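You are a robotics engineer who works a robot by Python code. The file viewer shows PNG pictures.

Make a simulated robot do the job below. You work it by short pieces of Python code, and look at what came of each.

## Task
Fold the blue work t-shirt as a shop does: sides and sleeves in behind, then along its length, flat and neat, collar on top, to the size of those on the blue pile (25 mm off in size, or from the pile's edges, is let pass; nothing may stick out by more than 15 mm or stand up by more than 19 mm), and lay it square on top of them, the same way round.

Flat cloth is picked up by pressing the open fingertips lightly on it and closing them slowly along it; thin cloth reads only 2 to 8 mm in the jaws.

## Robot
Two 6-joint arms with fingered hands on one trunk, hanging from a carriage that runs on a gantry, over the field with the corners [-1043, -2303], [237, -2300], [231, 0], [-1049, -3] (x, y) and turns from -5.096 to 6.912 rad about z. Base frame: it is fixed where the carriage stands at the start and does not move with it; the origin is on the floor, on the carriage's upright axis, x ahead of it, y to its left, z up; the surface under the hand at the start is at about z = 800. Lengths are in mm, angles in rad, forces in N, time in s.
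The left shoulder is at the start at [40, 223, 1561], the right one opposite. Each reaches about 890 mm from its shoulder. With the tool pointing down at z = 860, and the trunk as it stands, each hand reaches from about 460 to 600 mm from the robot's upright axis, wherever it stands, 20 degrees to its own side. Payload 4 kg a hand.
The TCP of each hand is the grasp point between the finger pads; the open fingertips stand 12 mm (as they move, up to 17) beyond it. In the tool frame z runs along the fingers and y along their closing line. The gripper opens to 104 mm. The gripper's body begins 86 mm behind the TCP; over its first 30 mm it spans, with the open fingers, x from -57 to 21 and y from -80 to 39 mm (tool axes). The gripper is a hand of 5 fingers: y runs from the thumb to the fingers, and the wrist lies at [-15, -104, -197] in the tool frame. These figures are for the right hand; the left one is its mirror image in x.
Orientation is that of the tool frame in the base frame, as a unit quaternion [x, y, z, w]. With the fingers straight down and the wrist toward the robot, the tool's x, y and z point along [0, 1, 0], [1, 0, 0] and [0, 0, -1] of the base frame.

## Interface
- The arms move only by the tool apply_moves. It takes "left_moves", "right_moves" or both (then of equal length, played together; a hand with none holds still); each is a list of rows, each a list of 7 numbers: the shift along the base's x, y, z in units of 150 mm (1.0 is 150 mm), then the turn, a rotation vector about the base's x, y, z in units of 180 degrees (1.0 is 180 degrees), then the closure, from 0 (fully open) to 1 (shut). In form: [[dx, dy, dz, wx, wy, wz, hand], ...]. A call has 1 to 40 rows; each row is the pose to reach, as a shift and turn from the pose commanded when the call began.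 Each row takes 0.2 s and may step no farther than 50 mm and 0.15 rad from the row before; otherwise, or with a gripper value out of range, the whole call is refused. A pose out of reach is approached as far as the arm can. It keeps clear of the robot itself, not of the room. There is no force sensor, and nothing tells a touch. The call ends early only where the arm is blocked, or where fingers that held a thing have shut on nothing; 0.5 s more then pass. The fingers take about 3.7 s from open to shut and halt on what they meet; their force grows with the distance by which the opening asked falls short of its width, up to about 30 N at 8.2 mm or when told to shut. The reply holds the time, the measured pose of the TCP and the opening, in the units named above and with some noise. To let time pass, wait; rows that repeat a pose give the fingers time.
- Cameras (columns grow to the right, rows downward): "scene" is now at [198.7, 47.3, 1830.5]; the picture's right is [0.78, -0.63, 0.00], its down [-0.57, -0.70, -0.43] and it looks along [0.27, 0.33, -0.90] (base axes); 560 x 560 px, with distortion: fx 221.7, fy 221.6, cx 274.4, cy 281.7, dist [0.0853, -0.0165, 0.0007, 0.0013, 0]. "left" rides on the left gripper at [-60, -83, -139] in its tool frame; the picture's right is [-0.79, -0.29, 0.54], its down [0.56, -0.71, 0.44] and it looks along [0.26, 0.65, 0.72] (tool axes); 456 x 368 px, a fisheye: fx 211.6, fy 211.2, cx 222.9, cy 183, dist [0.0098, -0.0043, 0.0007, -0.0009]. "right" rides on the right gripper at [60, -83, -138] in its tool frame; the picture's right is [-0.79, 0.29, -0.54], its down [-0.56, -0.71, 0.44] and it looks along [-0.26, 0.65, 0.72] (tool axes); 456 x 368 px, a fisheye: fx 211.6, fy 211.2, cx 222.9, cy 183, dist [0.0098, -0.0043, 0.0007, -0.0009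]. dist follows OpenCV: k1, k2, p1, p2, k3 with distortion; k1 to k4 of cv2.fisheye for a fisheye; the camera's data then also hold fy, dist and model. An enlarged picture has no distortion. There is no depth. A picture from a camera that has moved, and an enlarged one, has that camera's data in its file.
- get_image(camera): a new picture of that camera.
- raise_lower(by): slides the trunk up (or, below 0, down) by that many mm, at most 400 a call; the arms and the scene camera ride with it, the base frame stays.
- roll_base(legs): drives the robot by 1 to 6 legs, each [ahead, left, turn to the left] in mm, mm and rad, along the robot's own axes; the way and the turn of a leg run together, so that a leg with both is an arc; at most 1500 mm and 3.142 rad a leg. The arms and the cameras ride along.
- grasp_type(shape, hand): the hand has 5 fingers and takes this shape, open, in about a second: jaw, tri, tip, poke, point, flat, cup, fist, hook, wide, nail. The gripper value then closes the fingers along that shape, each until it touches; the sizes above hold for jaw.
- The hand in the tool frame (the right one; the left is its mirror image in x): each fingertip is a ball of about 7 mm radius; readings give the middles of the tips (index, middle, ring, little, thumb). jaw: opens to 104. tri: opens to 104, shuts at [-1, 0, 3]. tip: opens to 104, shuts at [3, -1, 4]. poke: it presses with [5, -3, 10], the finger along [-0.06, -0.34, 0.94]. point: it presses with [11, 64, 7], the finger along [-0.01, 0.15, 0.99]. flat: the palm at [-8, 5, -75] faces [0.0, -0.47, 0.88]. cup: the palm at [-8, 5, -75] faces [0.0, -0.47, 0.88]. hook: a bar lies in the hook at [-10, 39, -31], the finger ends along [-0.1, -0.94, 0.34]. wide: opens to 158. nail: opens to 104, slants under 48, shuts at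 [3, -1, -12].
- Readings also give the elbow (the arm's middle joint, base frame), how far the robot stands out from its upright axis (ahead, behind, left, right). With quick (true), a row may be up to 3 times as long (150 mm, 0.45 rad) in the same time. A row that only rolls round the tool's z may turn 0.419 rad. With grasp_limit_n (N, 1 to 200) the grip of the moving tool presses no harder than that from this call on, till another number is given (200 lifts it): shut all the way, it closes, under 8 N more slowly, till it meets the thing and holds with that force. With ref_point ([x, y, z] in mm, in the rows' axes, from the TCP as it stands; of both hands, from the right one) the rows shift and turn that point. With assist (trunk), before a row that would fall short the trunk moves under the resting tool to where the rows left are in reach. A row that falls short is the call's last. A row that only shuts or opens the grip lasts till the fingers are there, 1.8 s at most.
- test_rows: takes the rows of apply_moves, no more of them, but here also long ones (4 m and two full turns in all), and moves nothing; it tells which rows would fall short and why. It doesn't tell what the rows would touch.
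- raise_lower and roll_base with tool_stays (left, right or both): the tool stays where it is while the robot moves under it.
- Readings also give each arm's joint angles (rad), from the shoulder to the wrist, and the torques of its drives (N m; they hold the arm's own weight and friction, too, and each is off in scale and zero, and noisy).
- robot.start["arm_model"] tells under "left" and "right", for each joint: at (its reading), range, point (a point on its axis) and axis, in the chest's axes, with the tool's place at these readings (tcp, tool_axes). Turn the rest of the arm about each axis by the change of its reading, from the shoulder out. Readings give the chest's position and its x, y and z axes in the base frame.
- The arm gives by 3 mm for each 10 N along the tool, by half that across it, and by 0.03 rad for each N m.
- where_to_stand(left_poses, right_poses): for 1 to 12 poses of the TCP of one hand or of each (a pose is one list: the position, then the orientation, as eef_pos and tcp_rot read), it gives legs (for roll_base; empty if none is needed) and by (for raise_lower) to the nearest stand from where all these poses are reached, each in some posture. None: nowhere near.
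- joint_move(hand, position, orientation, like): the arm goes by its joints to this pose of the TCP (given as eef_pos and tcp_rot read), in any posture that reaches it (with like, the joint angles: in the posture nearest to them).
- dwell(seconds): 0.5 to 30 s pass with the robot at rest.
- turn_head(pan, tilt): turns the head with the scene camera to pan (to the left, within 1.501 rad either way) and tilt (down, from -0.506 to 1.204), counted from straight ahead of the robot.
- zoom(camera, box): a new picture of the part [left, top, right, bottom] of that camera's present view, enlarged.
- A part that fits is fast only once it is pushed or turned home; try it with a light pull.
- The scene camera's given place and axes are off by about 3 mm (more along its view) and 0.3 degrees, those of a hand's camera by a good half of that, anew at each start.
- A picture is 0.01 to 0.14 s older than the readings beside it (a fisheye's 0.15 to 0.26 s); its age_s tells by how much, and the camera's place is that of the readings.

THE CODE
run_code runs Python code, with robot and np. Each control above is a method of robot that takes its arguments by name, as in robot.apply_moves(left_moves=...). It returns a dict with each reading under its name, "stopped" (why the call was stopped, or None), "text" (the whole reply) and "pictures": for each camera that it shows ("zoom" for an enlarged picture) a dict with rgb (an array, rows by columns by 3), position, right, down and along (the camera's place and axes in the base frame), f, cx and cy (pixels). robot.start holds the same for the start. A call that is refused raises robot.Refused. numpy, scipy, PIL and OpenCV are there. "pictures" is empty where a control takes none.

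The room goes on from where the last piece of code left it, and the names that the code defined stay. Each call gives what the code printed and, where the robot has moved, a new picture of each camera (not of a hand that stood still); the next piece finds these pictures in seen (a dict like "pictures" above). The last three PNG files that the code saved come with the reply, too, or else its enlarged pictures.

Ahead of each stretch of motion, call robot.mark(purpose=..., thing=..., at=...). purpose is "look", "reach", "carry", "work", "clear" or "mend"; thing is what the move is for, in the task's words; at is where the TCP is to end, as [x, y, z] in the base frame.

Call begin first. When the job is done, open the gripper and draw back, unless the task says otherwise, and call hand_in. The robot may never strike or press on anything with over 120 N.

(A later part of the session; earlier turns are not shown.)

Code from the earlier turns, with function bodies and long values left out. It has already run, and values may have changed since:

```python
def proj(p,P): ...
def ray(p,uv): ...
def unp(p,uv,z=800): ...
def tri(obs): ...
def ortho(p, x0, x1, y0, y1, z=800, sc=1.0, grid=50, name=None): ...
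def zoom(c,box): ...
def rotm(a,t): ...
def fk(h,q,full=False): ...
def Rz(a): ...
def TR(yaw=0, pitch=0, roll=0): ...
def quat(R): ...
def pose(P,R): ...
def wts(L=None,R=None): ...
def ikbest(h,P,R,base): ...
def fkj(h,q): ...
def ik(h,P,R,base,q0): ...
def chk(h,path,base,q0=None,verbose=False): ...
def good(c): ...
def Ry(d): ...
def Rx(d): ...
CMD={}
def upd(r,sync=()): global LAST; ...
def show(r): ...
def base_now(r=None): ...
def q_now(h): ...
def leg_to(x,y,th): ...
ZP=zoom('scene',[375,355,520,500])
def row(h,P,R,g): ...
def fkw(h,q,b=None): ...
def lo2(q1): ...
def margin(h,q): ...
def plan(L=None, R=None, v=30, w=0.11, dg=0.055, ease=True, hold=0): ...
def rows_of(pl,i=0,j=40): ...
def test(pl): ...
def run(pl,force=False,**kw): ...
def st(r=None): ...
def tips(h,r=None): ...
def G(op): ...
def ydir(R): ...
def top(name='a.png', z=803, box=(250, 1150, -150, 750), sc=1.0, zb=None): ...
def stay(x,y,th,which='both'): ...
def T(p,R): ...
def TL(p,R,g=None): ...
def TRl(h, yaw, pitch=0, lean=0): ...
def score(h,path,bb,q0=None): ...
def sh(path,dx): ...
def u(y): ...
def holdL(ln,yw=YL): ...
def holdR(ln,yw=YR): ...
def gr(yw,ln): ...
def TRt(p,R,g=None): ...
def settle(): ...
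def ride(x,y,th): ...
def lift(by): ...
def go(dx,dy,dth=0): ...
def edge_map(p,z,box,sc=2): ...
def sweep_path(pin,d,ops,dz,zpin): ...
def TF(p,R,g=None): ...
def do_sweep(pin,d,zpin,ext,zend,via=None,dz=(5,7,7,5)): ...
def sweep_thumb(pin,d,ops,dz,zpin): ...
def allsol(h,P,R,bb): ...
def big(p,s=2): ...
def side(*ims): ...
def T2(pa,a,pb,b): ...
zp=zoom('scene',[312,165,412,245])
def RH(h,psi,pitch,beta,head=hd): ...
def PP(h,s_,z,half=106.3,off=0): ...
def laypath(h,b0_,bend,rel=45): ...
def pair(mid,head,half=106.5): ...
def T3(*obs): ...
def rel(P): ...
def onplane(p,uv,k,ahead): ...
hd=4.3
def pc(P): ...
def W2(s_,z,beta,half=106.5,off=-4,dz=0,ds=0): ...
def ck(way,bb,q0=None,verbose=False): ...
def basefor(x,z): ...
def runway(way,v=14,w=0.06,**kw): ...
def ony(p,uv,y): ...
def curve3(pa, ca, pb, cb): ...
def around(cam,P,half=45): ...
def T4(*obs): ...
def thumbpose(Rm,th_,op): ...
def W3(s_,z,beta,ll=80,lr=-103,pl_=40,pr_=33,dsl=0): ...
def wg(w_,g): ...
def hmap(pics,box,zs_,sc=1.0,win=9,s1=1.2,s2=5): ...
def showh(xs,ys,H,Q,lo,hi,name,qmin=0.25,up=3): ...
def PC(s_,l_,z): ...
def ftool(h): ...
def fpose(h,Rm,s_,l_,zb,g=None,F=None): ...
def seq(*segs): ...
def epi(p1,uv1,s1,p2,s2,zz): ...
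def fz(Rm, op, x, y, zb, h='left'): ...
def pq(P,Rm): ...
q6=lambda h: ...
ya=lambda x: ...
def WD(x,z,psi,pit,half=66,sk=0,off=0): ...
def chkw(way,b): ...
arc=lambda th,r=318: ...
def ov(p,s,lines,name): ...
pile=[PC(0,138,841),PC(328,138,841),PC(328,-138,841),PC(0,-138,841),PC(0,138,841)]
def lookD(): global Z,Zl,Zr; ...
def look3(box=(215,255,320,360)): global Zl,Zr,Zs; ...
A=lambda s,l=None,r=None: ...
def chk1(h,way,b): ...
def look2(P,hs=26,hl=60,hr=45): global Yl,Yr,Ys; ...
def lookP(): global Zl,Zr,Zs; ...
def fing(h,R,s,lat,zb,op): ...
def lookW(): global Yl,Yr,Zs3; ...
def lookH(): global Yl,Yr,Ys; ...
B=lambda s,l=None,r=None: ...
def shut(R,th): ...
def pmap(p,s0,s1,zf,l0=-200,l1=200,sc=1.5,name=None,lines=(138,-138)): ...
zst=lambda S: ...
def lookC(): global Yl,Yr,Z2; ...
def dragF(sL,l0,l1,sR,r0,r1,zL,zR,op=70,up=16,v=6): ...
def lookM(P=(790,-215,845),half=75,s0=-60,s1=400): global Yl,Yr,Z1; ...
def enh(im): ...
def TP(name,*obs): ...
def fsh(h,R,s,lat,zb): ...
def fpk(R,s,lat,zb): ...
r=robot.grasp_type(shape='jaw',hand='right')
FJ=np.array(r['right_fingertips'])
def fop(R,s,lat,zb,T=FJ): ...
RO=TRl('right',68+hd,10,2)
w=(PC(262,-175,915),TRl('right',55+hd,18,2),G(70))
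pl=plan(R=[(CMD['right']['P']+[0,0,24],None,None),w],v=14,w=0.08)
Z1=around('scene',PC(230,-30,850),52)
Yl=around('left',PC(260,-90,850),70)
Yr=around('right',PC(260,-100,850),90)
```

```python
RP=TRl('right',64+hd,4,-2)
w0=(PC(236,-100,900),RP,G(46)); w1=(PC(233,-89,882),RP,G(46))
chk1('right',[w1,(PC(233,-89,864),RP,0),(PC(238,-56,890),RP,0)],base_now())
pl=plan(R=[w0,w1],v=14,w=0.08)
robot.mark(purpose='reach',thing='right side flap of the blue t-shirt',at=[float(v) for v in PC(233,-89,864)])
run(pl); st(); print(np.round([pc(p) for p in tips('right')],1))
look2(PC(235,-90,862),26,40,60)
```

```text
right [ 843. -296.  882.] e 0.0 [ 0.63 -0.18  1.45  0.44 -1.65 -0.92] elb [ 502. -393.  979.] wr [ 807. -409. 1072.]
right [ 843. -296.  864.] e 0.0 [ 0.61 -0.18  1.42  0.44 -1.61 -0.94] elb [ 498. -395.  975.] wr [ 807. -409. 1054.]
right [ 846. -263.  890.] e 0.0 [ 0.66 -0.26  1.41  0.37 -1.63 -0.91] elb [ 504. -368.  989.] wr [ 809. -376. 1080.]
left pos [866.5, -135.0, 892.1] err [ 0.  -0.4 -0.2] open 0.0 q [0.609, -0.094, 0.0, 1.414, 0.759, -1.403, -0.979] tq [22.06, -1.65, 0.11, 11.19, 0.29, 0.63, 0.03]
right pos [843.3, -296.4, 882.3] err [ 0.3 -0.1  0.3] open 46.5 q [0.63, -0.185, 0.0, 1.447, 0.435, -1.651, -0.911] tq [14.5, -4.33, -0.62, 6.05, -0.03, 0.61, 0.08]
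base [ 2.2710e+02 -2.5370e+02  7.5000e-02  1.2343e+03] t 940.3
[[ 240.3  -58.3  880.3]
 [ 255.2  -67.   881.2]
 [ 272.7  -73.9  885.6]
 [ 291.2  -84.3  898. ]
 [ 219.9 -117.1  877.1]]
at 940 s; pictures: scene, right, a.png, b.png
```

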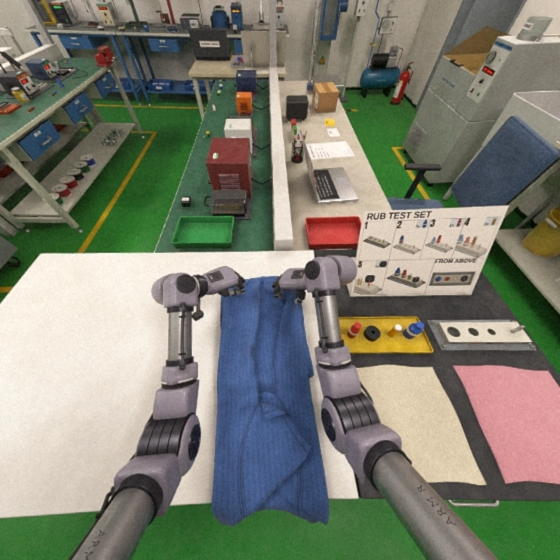

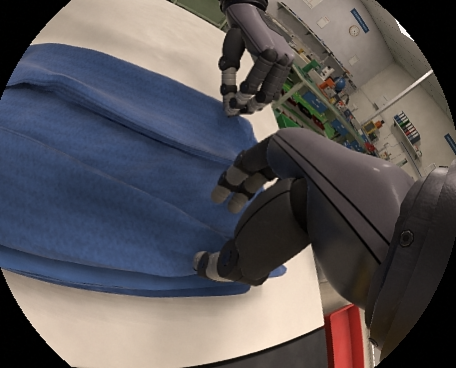

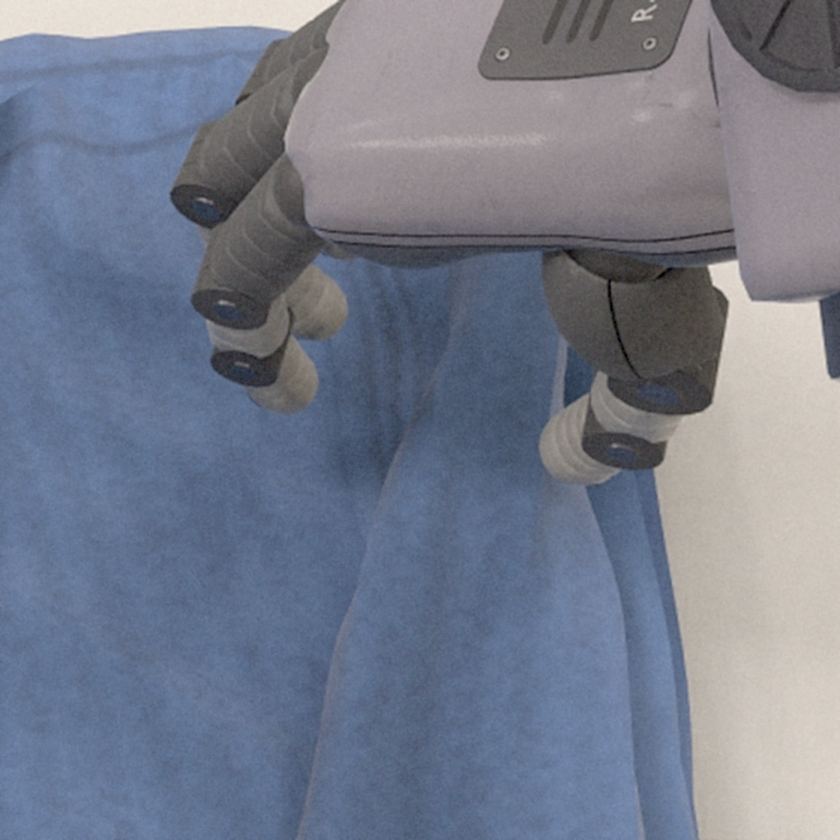

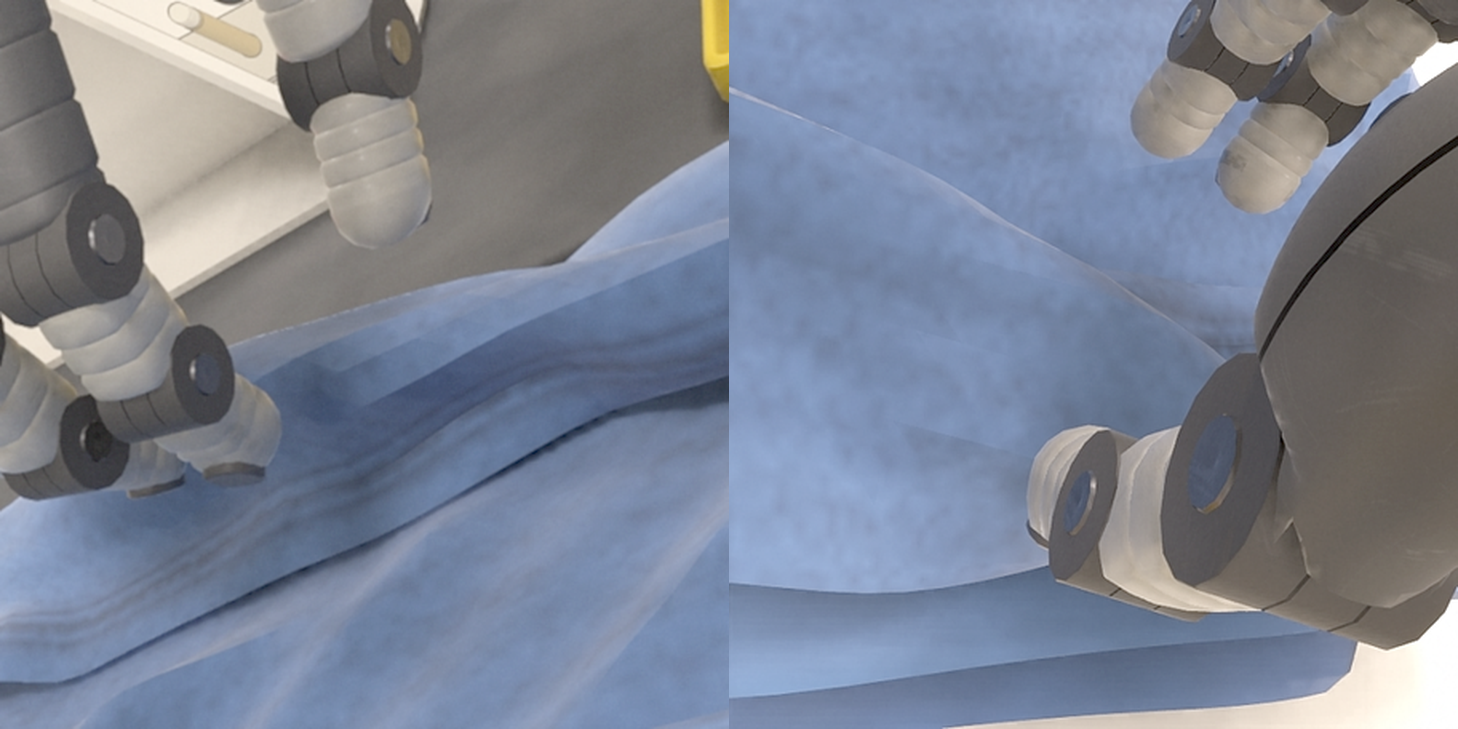

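```python
pl=seq(dict(R=[(PC(233,-88,862),RP,G(44))],v=8),dict(R=[(PC(233,-86,859.5),RP,1.0)],v=6,dg=0.055,ease=False,hold=2))
run(pl); st(); print(np.round([pc(p) for p in tips('right')],1))
robot.mark(purpose='work',thing='right side flap of the blue t-shirt',at=[float(v) for v in PC(236,-75,882)])
run(plan(R=[(PC(236,-78,880),None,None)],v=7)); st()
look2(PC(245,-80,862),34,56,75)
```

```text
left pos [866.5, -135.0, 892.1] err [ 0.  -0.4 -0.2] open 0.0 q [0.609, -0.094, 0.0, 1.414, 0.759, -1.403, -0.979] tq [22.35, -1.87, 0.07, 10.97, 0.26, 0.64, -0.01]
right pos [843.0, -294.3, 859.7] err [ 0.2 -1.   0.2] open 8.5 q [0.609, -0.185, 0.0, 1.408, 0.433, -1.599, -0.941] tq [14.43, -3.9, 0.13, 6.37, 0.0, 0.61, 0.13]
base [ 2.2710e+02 -2.5370e+02  7.5000e-02  1.2343e+03] t 945.3
[[232.2 -73.4 857.3]
 [248.5 -80.5 857.2]
 [258.7 -91.7 861. ]
 [276.9 -99.7 873.5]
 [233.7 -86.5 860. ]]
left pos [866.4, -134.9, 892.0] err [-0.1 -0.3 -0.3] open 0.0 q [0.609, -0.094, 0.0, 1.414, 0.759, -1.403, -0.979] tq [22.41, -1.97, 0.01, 11.53, 0.31, 0.61, 0.0]
right pos [845.1, -285.5, 880.1] err [-0.1 -0.4  0.1] open 8.3 q [0.637, -0.208, 0.0, 1.422, 0.412, -1.632, -0.916] tq [14.32, -4.91, -0.79, 6.16, -0.17, 0.55, 0.31]
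base [ 2.2700e+02 -2.5370e+02  7.5000e-02  1.2343e+03] t 946.6
at 947 s; pictures: scene, right, a.png, b.png
```

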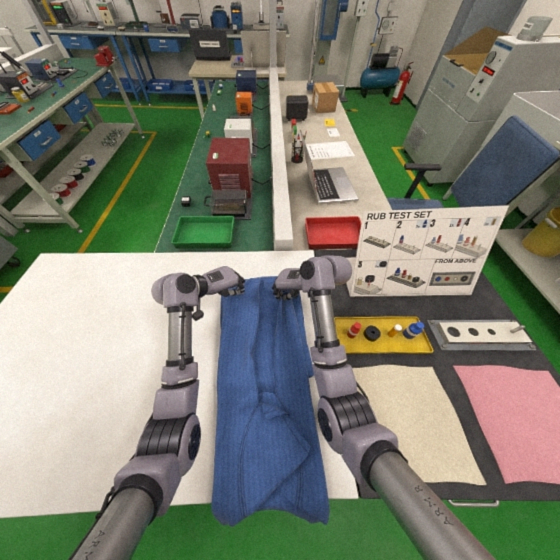

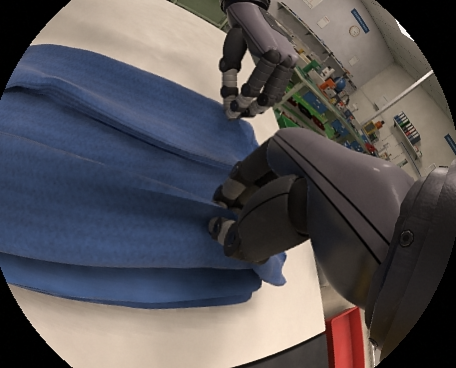

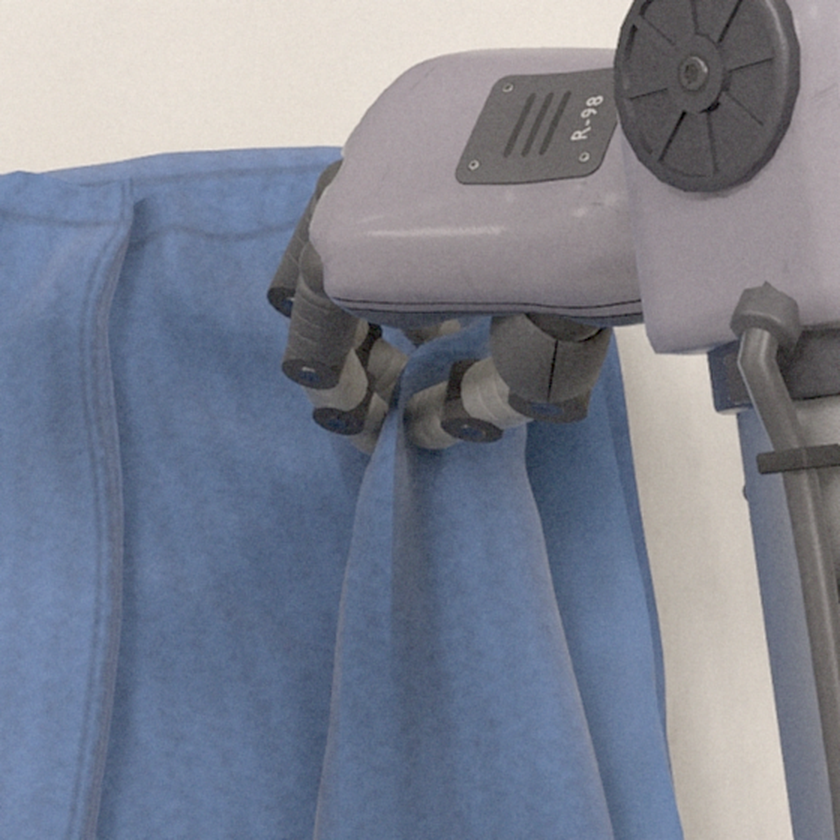

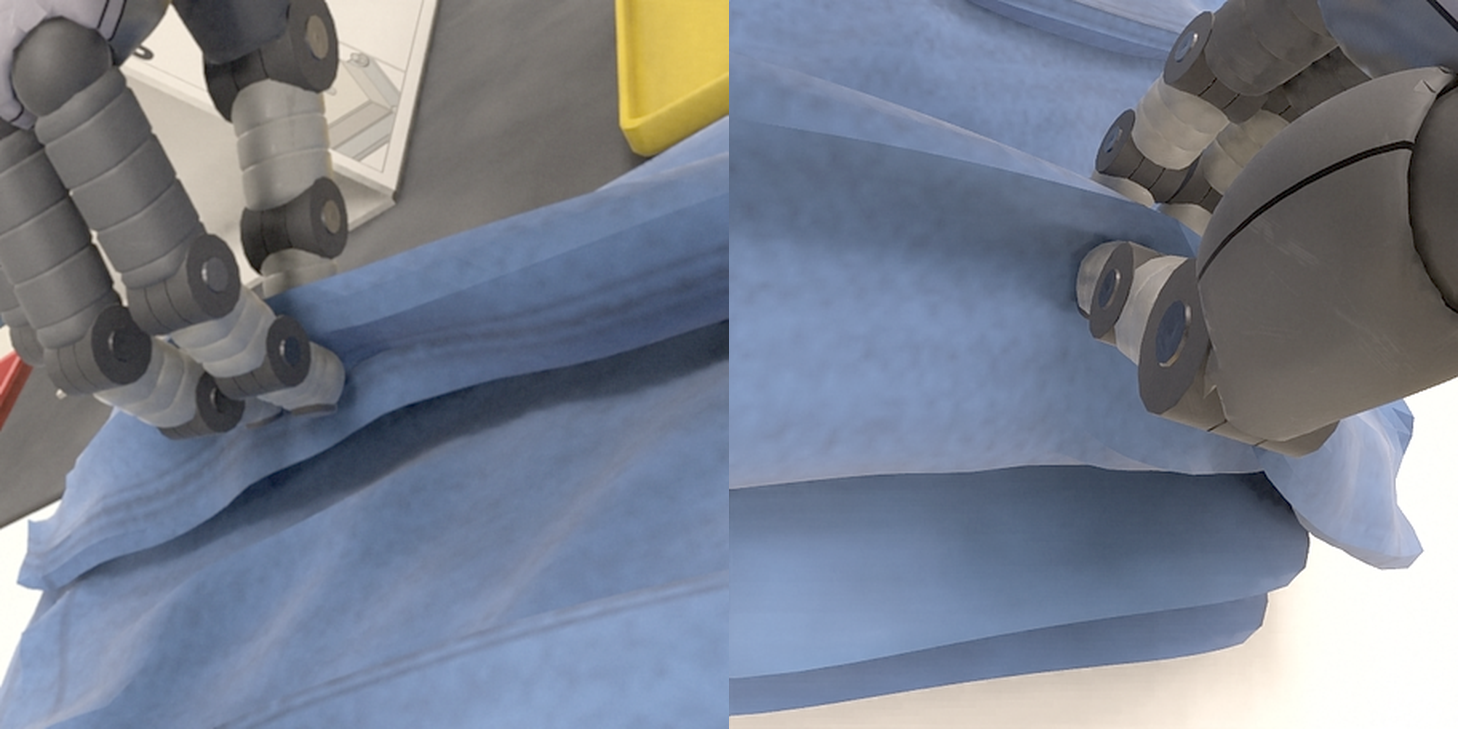

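```python
RP2=TRl('right',72+hd,4,1)
yv=RP2[:,1].copy(); yv[2]=0; yv/=np.linalg.norm(yv)
c1=PC(237,-45,877); c2=PC(237,-55,860); c3=PC(237,-56,856.5); c4=c3-yv*17+[0,0,0.8]
pl=seq(dict(R=[(c1,RP2,None),(c2,None,None),(c3,None,None)],v=6,w=0.04),dict(R=[(c3,None,G(8)),(c4,None,G(42))],v=5,dg=0.05,ease=False,hold=1),dict(R=[(c4+[0,0,14],None,None),(PC(240,-110,905),RP,G(60))],v=12))
print(test(pl))
robot.mark(purpose='work',thing='right side flap of the blue t-shirt',at=[float(v) for v in c3])
run(pl); st()
Z1=around('scene',PC(230,-30,850),52); pmap(Z1,80,400,zst,sc=3).save('/tmp/a.png')
Yl=around('left',PC(260,-70,850),70); Yr=around('right',PC(260,-80,850),90); side(big(Yl,1.8),big(Yr,1.8)).save('/tmp/b.png')
```

```text
['every row is in reach']
left pos [866.6, -134.9, 892.1] err [ 0.1 -0.3 -0.2] open 0.0 q [0.609, -0.094, 0.0, 1.414, 0.759, -1.403, -0.979] tq [22.14, -2.34, 0.27, 11.6, 0.19, 0.59, 0.04]
right pos [851.2, -316.7, 905.1] err [-0.4 -0.   0.1] open 58.0 q [0.672, -0.133, 0.0, 1.461, 0.496, -1.7, -0.888] tq [15.29, -2.34, -0.04, 6.13, 0.15, 0.52, 0.13]
base [ 2.2710e+02 -2.5370e+02  7.5000e-02  1.2343e+03] t 953.2
at 953 s; pictures: scene, right, a.png, b.png
```

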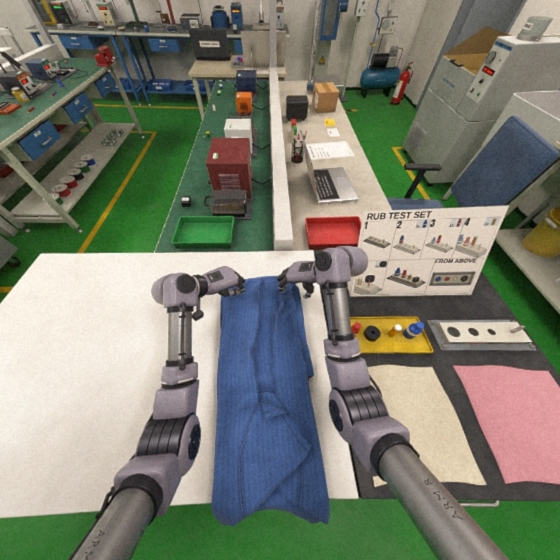

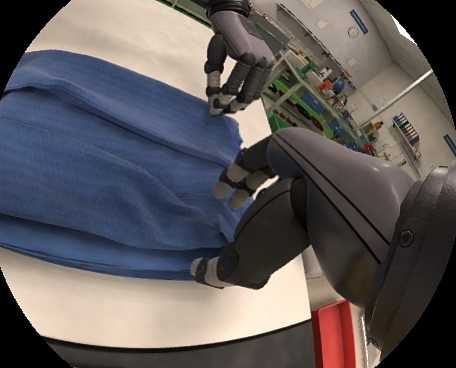

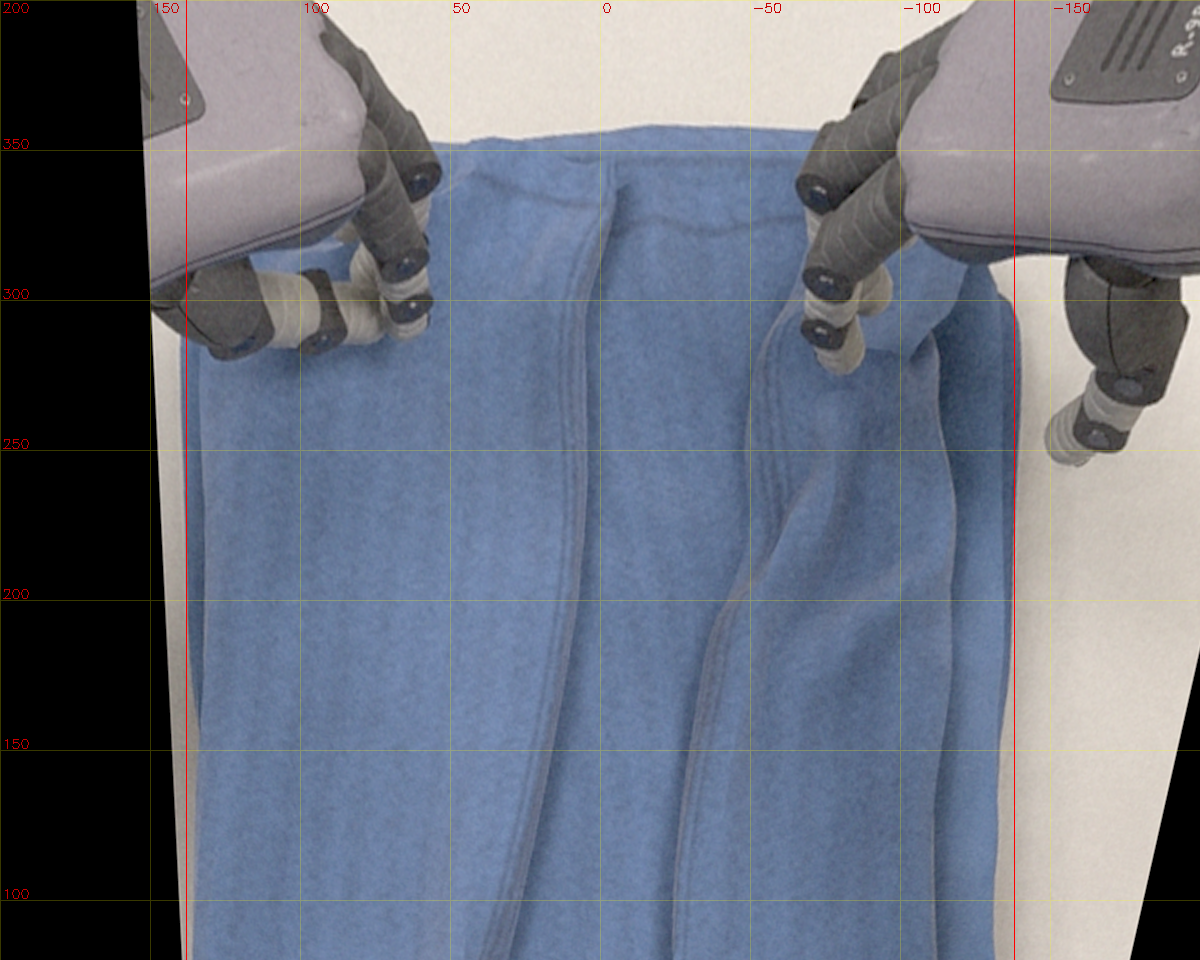

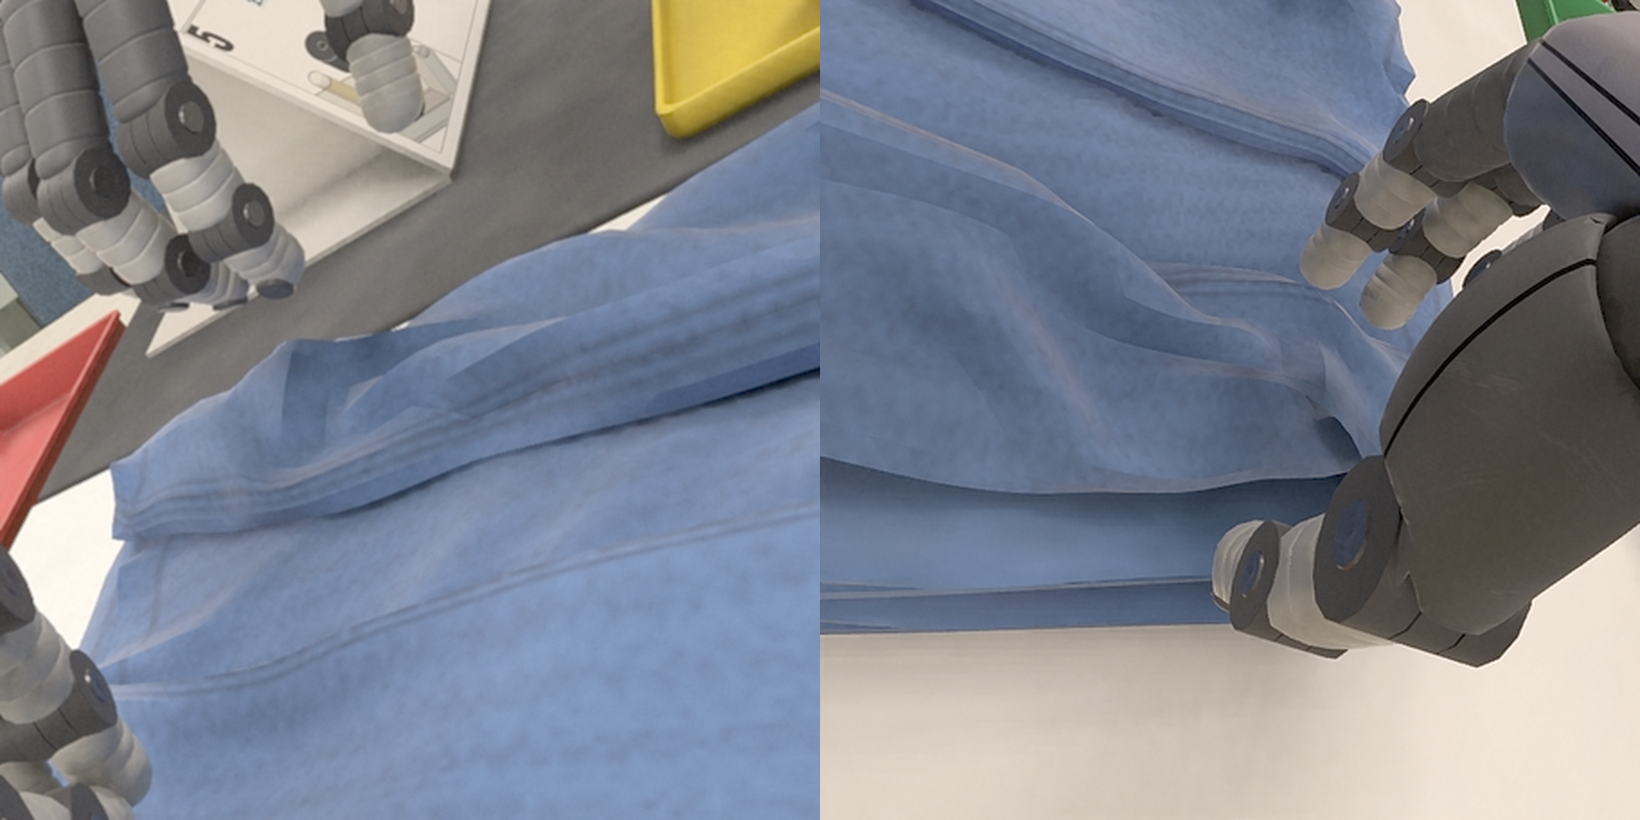

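```python
print(np.round([pc(np.r_[p[:2],840])[:2] for p in np.array(pile)]))
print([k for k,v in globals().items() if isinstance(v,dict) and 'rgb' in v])
p0=robot.start['pictures']['scene']; print(p0['position'],p0['rgb'].shape)
for yw,pt,ln in ((30,5,0),(35,5,-6),(25,10,0),(40,8,-8),(20,5,5)):
    print(yw,pt,ln)
    for h,sg,lat in (('left',-1,72),('right',1,-90)):
        R_=TRl(h,sg*yw+hd,pt,ln)
        w=fing(h,R_,372,lat,826,50); w2=fing(h,R_,335,lat,858,5)
        chk1(h,[w,w2],base_now())
```

```text
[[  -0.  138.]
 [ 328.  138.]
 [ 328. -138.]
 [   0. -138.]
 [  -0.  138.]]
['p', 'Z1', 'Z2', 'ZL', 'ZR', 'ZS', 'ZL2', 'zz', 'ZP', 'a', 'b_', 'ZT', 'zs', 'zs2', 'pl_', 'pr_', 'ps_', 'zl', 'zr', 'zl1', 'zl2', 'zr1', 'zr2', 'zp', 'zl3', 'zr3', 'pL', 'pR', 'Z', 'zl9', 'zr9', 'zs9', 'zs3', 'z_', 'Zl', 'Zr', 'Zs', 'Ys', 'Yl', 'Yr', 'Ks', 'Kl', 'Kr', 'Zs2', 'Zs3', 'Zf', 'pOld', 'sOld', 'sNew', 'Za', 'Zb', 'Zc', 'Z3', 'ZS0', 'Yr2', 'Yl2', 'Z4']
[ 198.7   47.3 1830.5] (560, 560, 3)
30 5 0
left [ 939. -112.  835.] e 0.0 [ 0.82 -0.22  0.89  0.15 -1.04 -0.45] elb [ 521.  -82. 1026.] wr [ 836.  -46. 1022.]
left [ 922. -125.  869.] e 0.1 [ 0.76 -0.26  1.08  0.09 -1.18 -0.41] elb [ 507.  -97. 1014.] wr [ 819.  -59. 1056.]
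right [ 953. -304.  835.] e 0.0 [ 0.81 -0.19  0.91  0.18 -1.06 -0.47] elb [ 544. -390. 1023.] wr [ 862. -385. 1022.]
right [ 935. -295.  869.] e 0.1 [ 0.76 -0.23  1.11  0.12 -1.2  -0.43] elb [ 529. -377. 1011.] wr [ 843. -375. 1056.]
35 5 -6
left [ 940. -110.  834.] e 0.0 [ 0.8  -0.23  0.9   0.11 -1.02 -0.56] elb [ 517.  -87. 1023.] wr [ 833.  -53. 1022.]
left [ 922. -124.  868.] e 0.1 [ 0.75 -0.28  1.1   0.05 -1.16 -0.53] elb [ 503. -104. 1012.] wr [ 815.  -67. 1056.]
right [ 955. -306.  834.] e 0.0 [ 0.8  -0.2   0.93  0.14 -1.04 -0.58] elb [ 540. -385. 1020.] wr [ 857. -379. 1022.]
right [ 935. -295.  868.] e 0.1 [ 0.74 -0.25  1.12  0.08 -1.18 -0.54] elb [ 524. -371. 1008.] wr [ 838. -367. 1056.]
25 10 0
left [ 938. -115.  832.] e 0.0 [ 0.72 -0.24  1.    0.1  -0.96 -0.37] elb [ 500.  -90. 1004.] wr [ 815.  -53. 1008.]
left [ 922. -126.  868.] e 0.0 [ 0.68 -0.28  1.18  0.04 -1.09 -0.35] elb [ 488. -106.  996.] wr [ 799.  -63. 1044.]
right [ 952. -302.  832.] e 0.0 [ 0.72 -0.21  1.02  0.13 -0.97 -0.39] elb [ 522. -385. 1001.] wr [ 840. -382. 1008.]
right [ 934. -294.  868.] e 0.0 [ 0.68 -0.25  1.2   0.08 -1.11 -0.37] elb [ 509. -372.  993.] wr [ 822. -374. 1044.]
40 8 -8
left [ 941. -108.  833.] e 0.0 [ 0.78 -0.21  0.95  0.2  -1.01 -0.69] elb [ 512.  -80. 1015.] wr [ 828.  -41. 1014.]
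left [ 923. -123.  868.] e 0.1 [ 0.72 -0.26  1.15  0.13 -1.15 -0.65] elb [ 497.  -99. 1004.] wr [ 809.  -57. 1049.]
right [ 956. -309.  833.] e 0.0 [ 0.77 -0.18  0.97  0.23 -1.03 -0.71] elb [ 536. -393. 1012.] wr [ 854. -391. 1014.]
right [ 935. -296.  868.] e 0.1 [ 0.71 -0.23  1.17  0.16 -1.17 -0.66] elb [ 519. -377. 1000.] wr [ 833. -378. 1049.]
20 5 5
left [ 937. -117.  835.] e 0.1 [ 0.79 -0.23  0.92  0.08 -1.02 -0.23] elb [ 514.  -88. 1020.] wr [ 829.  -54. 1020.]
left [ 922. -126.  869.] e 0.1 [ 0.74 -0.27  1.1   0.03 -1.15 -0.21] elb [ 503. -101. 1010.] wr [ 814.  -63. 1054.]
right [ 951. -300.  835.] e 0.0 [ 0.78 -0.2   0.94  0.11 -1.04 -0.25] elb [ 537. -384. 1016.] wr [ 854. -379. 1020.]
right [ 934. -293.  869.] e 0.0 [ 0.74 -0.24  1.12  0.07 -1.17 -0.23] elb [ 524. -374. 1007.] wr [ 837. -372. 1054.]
at 953 s; pictures: none, as the robot has not moved
```

```python
side(pmap(ZP,-40,400,841,sc=1.8),pmap(p0,-40,400,841,sc=1.8)).save('/tmp/a.png')
side(big(ZP,1.2),big(zp,1.2)).save('/tmp/b.png')
```

```text
at 953 s; pictures: a.png, b.png
```

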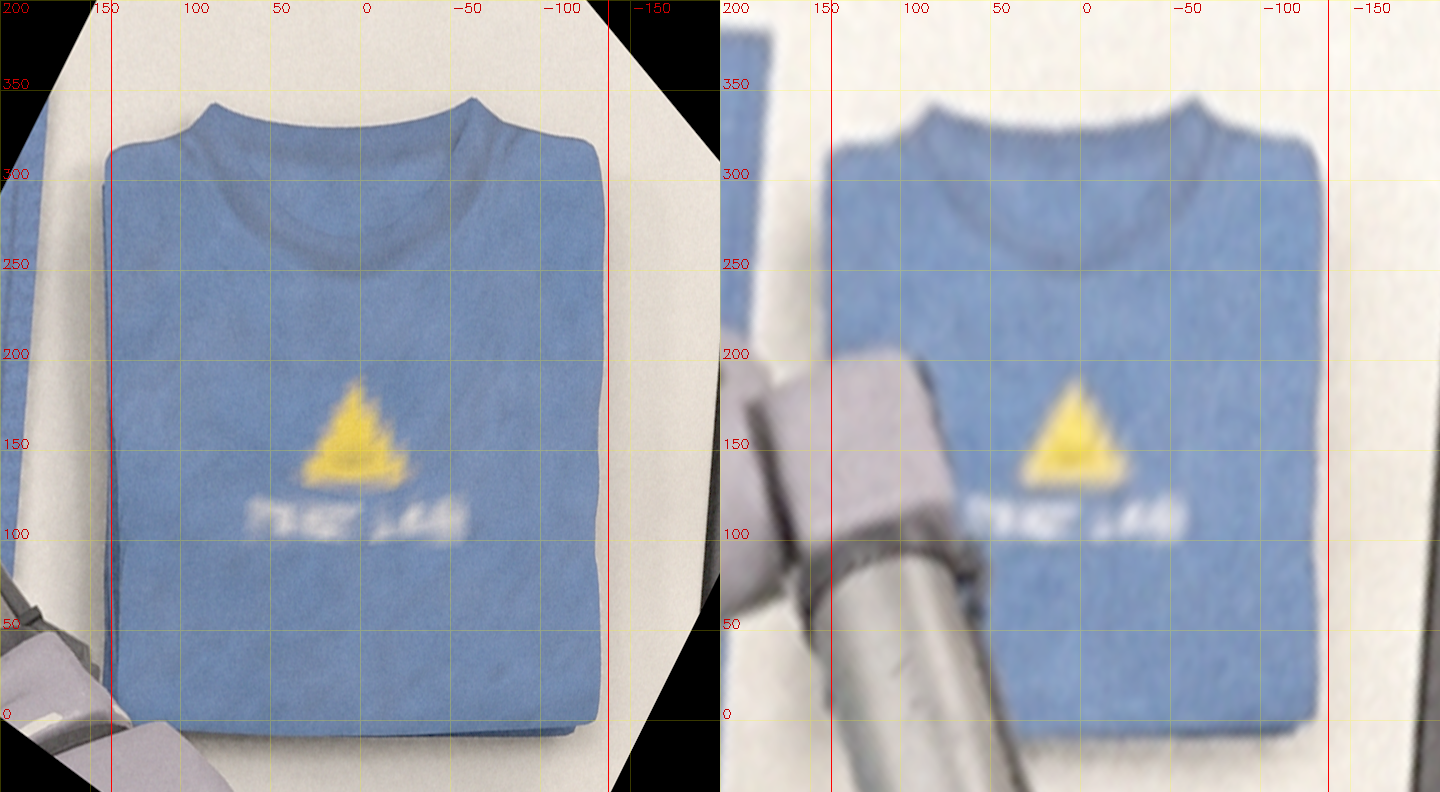

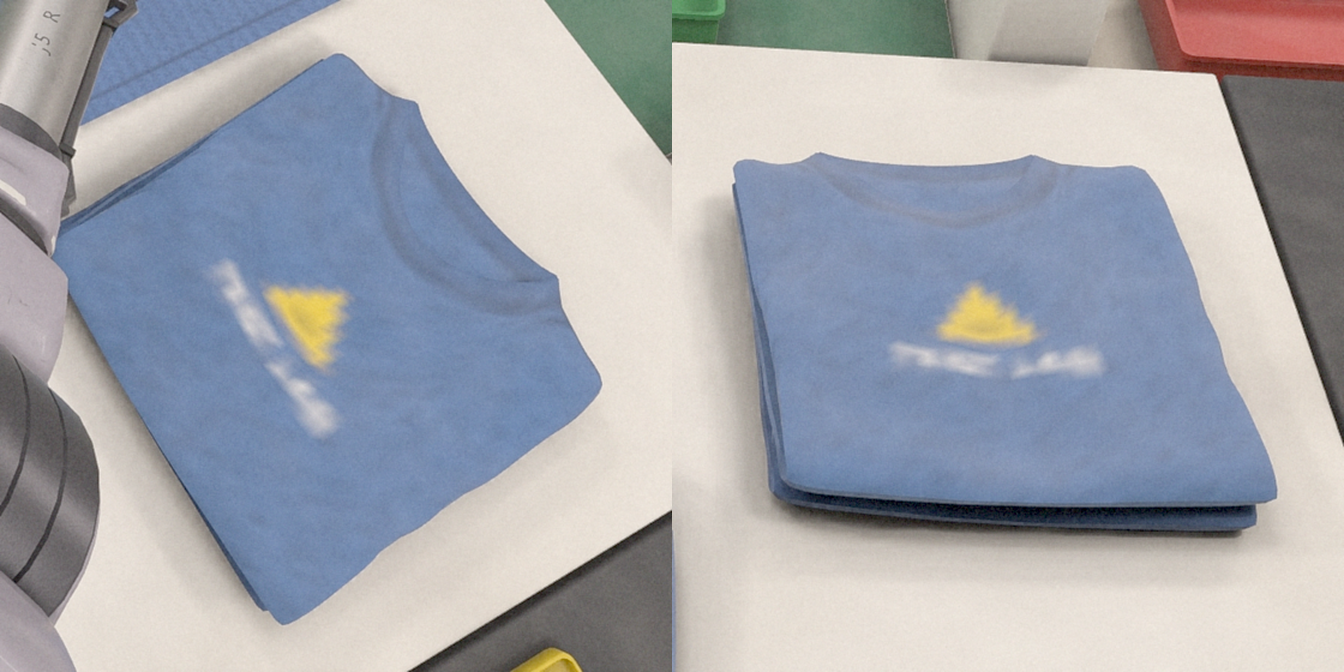

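```python
for yw,pt,ln in ((28,-8,0),(28,-8,10),(35,-8,8),(20,-8,14),(30,-5,12)):
    print(yw,pt,ln)
    R_=TRl('left',-yw+hd,pt,ln)
    w=fing('left',R_,370,48,829,90); w1=fing('left',R_,355,50,836,60); w2=fing('left',R_,330,60,851,5)
    chk1('left',[w,w1,w2],base_now())
    print('   test',test(plan(L=[(w[0]+[0,0,50],w[1],w[2]),w,w1,w2],v=25,w=0.12))[:1])
for yw,pt,ln in ((45,5,0),(50,8,-4),(40,0,0)):
    R_=TRl('right',yw+hd,pt,ln)
    w=fing('right',R_,378,-100,818,90); w1=fing('right',R_,345,-103,820,70); w2=fing('right',R_,335,-100,856,5)
    print(yw,pt,ln,[np.round(pc(x[0]+R_@np.array([0,-(o/2+8),3]))) for x,o in ((w,90),(w1,70))]); chk1('right',[w,w1,w2],base_now())
```

```text
28 -8 0
left [ 921. -130.  848.] e 0.0 [ 0.94 -0.28  0.72 -0.02 -1.19 -0.3 ] elb [ 542. -101. 1063.] wr [ 858.  -86. 1058.]
left [ 920. -135.  853.] e 0.1 [ 0.93 -0.29  0.74 -0.03 -1.21 -0.29] elb [ 540. -105. 1062.] wr [ 856.  -91. 1063.]
left [ 919. -138.  864.] e 0.2 [ 0.93 -0.3   0.78 -0.04 -1.24 -0.29] elb [ 539. -107. 1063.] wr [ 855.  -94. 1074.]
   test ['every row is in reach']
28 -8 10
left [ 922. -129.  848.] e 0.0 [ 1.01 -0.21  0.62  0.19 -1.2  -0.29] elb [ 555.  -79. 1081.] wr [ 871.  -54. 1052.]
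left [ 920. -134.  853.] e 0.2 [ 1.   -0.22  0.66  0.18 -1.22 -0.28] elb [ 553.  -82. 1077.] wr [ 869.  -59. 1057.]
left [ 919. -137.  864.] e 0.3 [ 0.99 -0.23  0.7   0.17 -1.26 -0.27] elb [ 552.  -85. 1076.] wr [ 869.  -61. 1068.]
   test ['every row is in reach']
35 -8 8
left [ 924. -124.  848.] e 0.1 [ 1.08 -0.2   0.48  0.25 -1.17 -0.45] elb [ 567.  -73. 1103.] wr [ 880.  -48. 1054.]
left [ 922. -130.  853.] e 0.0 [ 1.06 -0.21  0.55  0.23 -1.21 -0.43] elb [ 563.  -78. 1096.] wr [ 878.  -55. 1059.]
left [ 920. -136.  864.] e 0.0 [ 1.04 -0.23  0.62  0.21 -1.26 -0.41] elb [ 559.  -82. 1089.] wr [ 875.  -61. 1070.]
   test ['every row is in reach']
20 -8 14
left [ 919. -136.  848.] e 0.0 [ 0.95 -0.22  0.72  0.17 -1.21 -0.12] elb [ 546.  -82. 1063.] wr [ 862.  -55. 1049.]
left [ 919. -139.  853.] e 0.1 [ 0.94 -0.23  0.74  0.16 -1.23 -0.12] elb [ 545.  -84. 1062.] wr [ 861.  -58. 1053.]
left [ 919. -138.  864.] e 0.2 [ 0.95 -0.23  0.77  0.16 -1.26 -0.11] elb [ 545.  -85. 1063.] wr [ 861.  -57. 1065.]
   test ['every row is in reach']
30 -5 12
left [ 922. -127.  845.] e 0.2 [ 0.98 -0.19  0.67  0.28 -1.2  -0.35] elb [ 551.  -71. 1071.] wr [ 867.  -39. 1044.]
left [ 920. -133.  851.] e 0.2 [ 0.97 -0.2   0.71  0.26 -1.22 -0.34] elb [ 549.  -75. 1068.] wr [ 865.  -45. 1049.]
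left [ 919. -137.  864.] e 0.0 [ 0.96 -0.21  0.76  0.25 -1.26 -0.32] elb [ 548.  -78. 1066.] wr [ 865.  -48. 1062.]
   test ['every row is in reach']
45 5 0 [array([ 302., -174.,  817.]), array([ 283., -163.,  821.])]
right [ 953. -336.  825.] e 0.0 [ 0.89 -0.08  0.77  0.47 -1.13 -0.82] elb [ 567. -425. 1043.] wr [ 885. -437. 1012.]
right [ 926. -334.  828.] e 0.2 [ 0.77 -0.09  1.02  0.43 -1.24 -0.77] elb [ 540. -422. 1008.] wr [ 859. -435. 1015.]
right [ 937. -307.  867.] e 0.0 [ 0.83 -0.14  1.    0.37 -1.27 -0.71] elb [ 552. -404. 1028.] wr [ 870. -408. 1054.]
50 8 -4 [array([ 309., -180.,  812.]), array([ 289., -167.,  816.])]
right [ 956. -338.  822.] e 0.0 [ 0.87 -0.06  0.81  0.53 -1.11 -0.96] elb [ 563. -431. 1035.] wr [ 881. -445. 1003.]
right [ 929. -336.  825.] e 0.2 [ 0.74 -0.08  1.05  0.49 -1.21 -0.89] elb [ 534. -428. 1001.] wr [ 853. -443. 1007.]
right [ 938. -307.  866.] e 0.0 [ 0.8  -0.13  1.06  0.42 -1.26 -0.83] elb [ 545. -408. 1017.] wr [ 862. -414. 1047.]
40 0 0 [array([ 296., -167.,  826.]), array([ 278., -157.,  828.])]
right [ 949. -332.  830.] e 0.0 [ 0.91 -0.12  0.77  0.31 -1.15 -0.68] elb [ 567. -411. 1047.] wr [ 885. -416. 1027.]
right [ 924. -331.  832.] e 0.1 [ 0.78 -0.14  1.    0.28 -1.26 -0.64] elb [ 542. -407. 1014.] wr [ 860. -414. 1029.]
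right [ 937. -306.  868.] e 0.0 [ 0.87 -0.18  0.95  0.24 -1.28 -0.6 ] elb [ 556. -392. 1038.] wr [ 873. -389. 1065.]
at 953 s; pictures: scene
```

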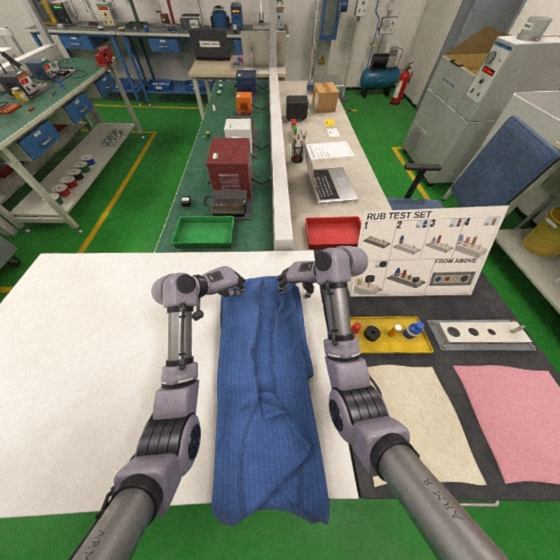

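```python
def RG(h,pt,yw=18,ln=8): return TRl(h,(-yw if h=='left' else yw)+hd,pt,ln)
def HG(h,pt,s,lat,z,op): 
    R_=RG(h,pt); return thumbpose(R_,PC(s,lat,z),op) if op>0 else shut(R_,PC(s,lat,z))
LA=HG('left',-13,270,84,860,96); RA=HG('right',-13,270,-122,861,96)
chk1('left',[LA],base_now()); chk1('right',[RA],base_now())
up=lambda w,dz:(w[0]+[0,0,dz],w[1],w[2])
pl=seq(dict(L=[up(LA,48),up(LA,22)],R=[up(RA,50),up(RA,22)],v=16,w=0.1,dg=0.06))
print(test(seq(dict(L=[up(LA,48),up(LA,22),LA],R=[up(RA,50),up(RA,22),RA],v=16,w=0.1,dg=0.06))))
robot.mark(purpose='reach',thing='hem of the blue t-shirt',at=[float(v) for v in LA[0]])
run(pl); st()
for h in ('left','right'): print(np.round([pc(p) for p in tips(h)]))
Z1=around('scene',PC(300,0,850),56); big(Z1,1.8).save('/tmp/a.png')
Yl=around('left',PC(340,50,850),70); Yr=around('right',PC(340,-90,850),70); side(big(Yl,1.8),big(Yr,1.8)).save('/tmp/b.png')
```

```text
left [ 921. -134.  850.] e 0.0 [ 1.04 -0.25  0.54  0.04 -1.19 -0.06] elb [ 559.  -92. 1093.] wr [ 874.  -79. 1062.]
right [ 934. -306.  851.] e 0.0 [ 1.01 -0.2   0.63  0.08 -1.25 -0.12] elb [ 580. -383. 1080.] wr [ 896. -367. 1063.]
['every row is in reach']
left pos [921.3, -133.7, 872.7] err [ 0.6 -0.   0.4] open 94.3 q [1.038, -0.26, 0.0, 0.623, 0.026, -1.267, -0.058] tq [26.29, -2.79, 0.12, 11.51, -0.94, 0.47, -0.05]
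right pos [933.7, -306.4, 873.8] err [ 0.1 -0.6  0.5] open 96.1 q [1.009, -0.202, 0.0, 0.703, 0.07, -1.323, -0.103] tq [17.06, -2.69, -0.08, 6.92, -0.9, 0.57, 0.18]
base [ 2.2720e+02 -2.5370e+02  7.5000e-02  1.2343e+03] t 957.5
[[368.  41. 859.]
 [375.  61. 855.]
 [382.  81. 857.]
 [386. 105. 869.]
 [272.  83. 882.]]
[[ 370.  -79.  859.]
 [ 376.  -99.  856.]
 [ 382. -119.  856.]
 [ 389. -143.  870.]
 [ 270. -123.  884.]]
at 957 s; pictures: scene, right, left, a.png, b.png
```

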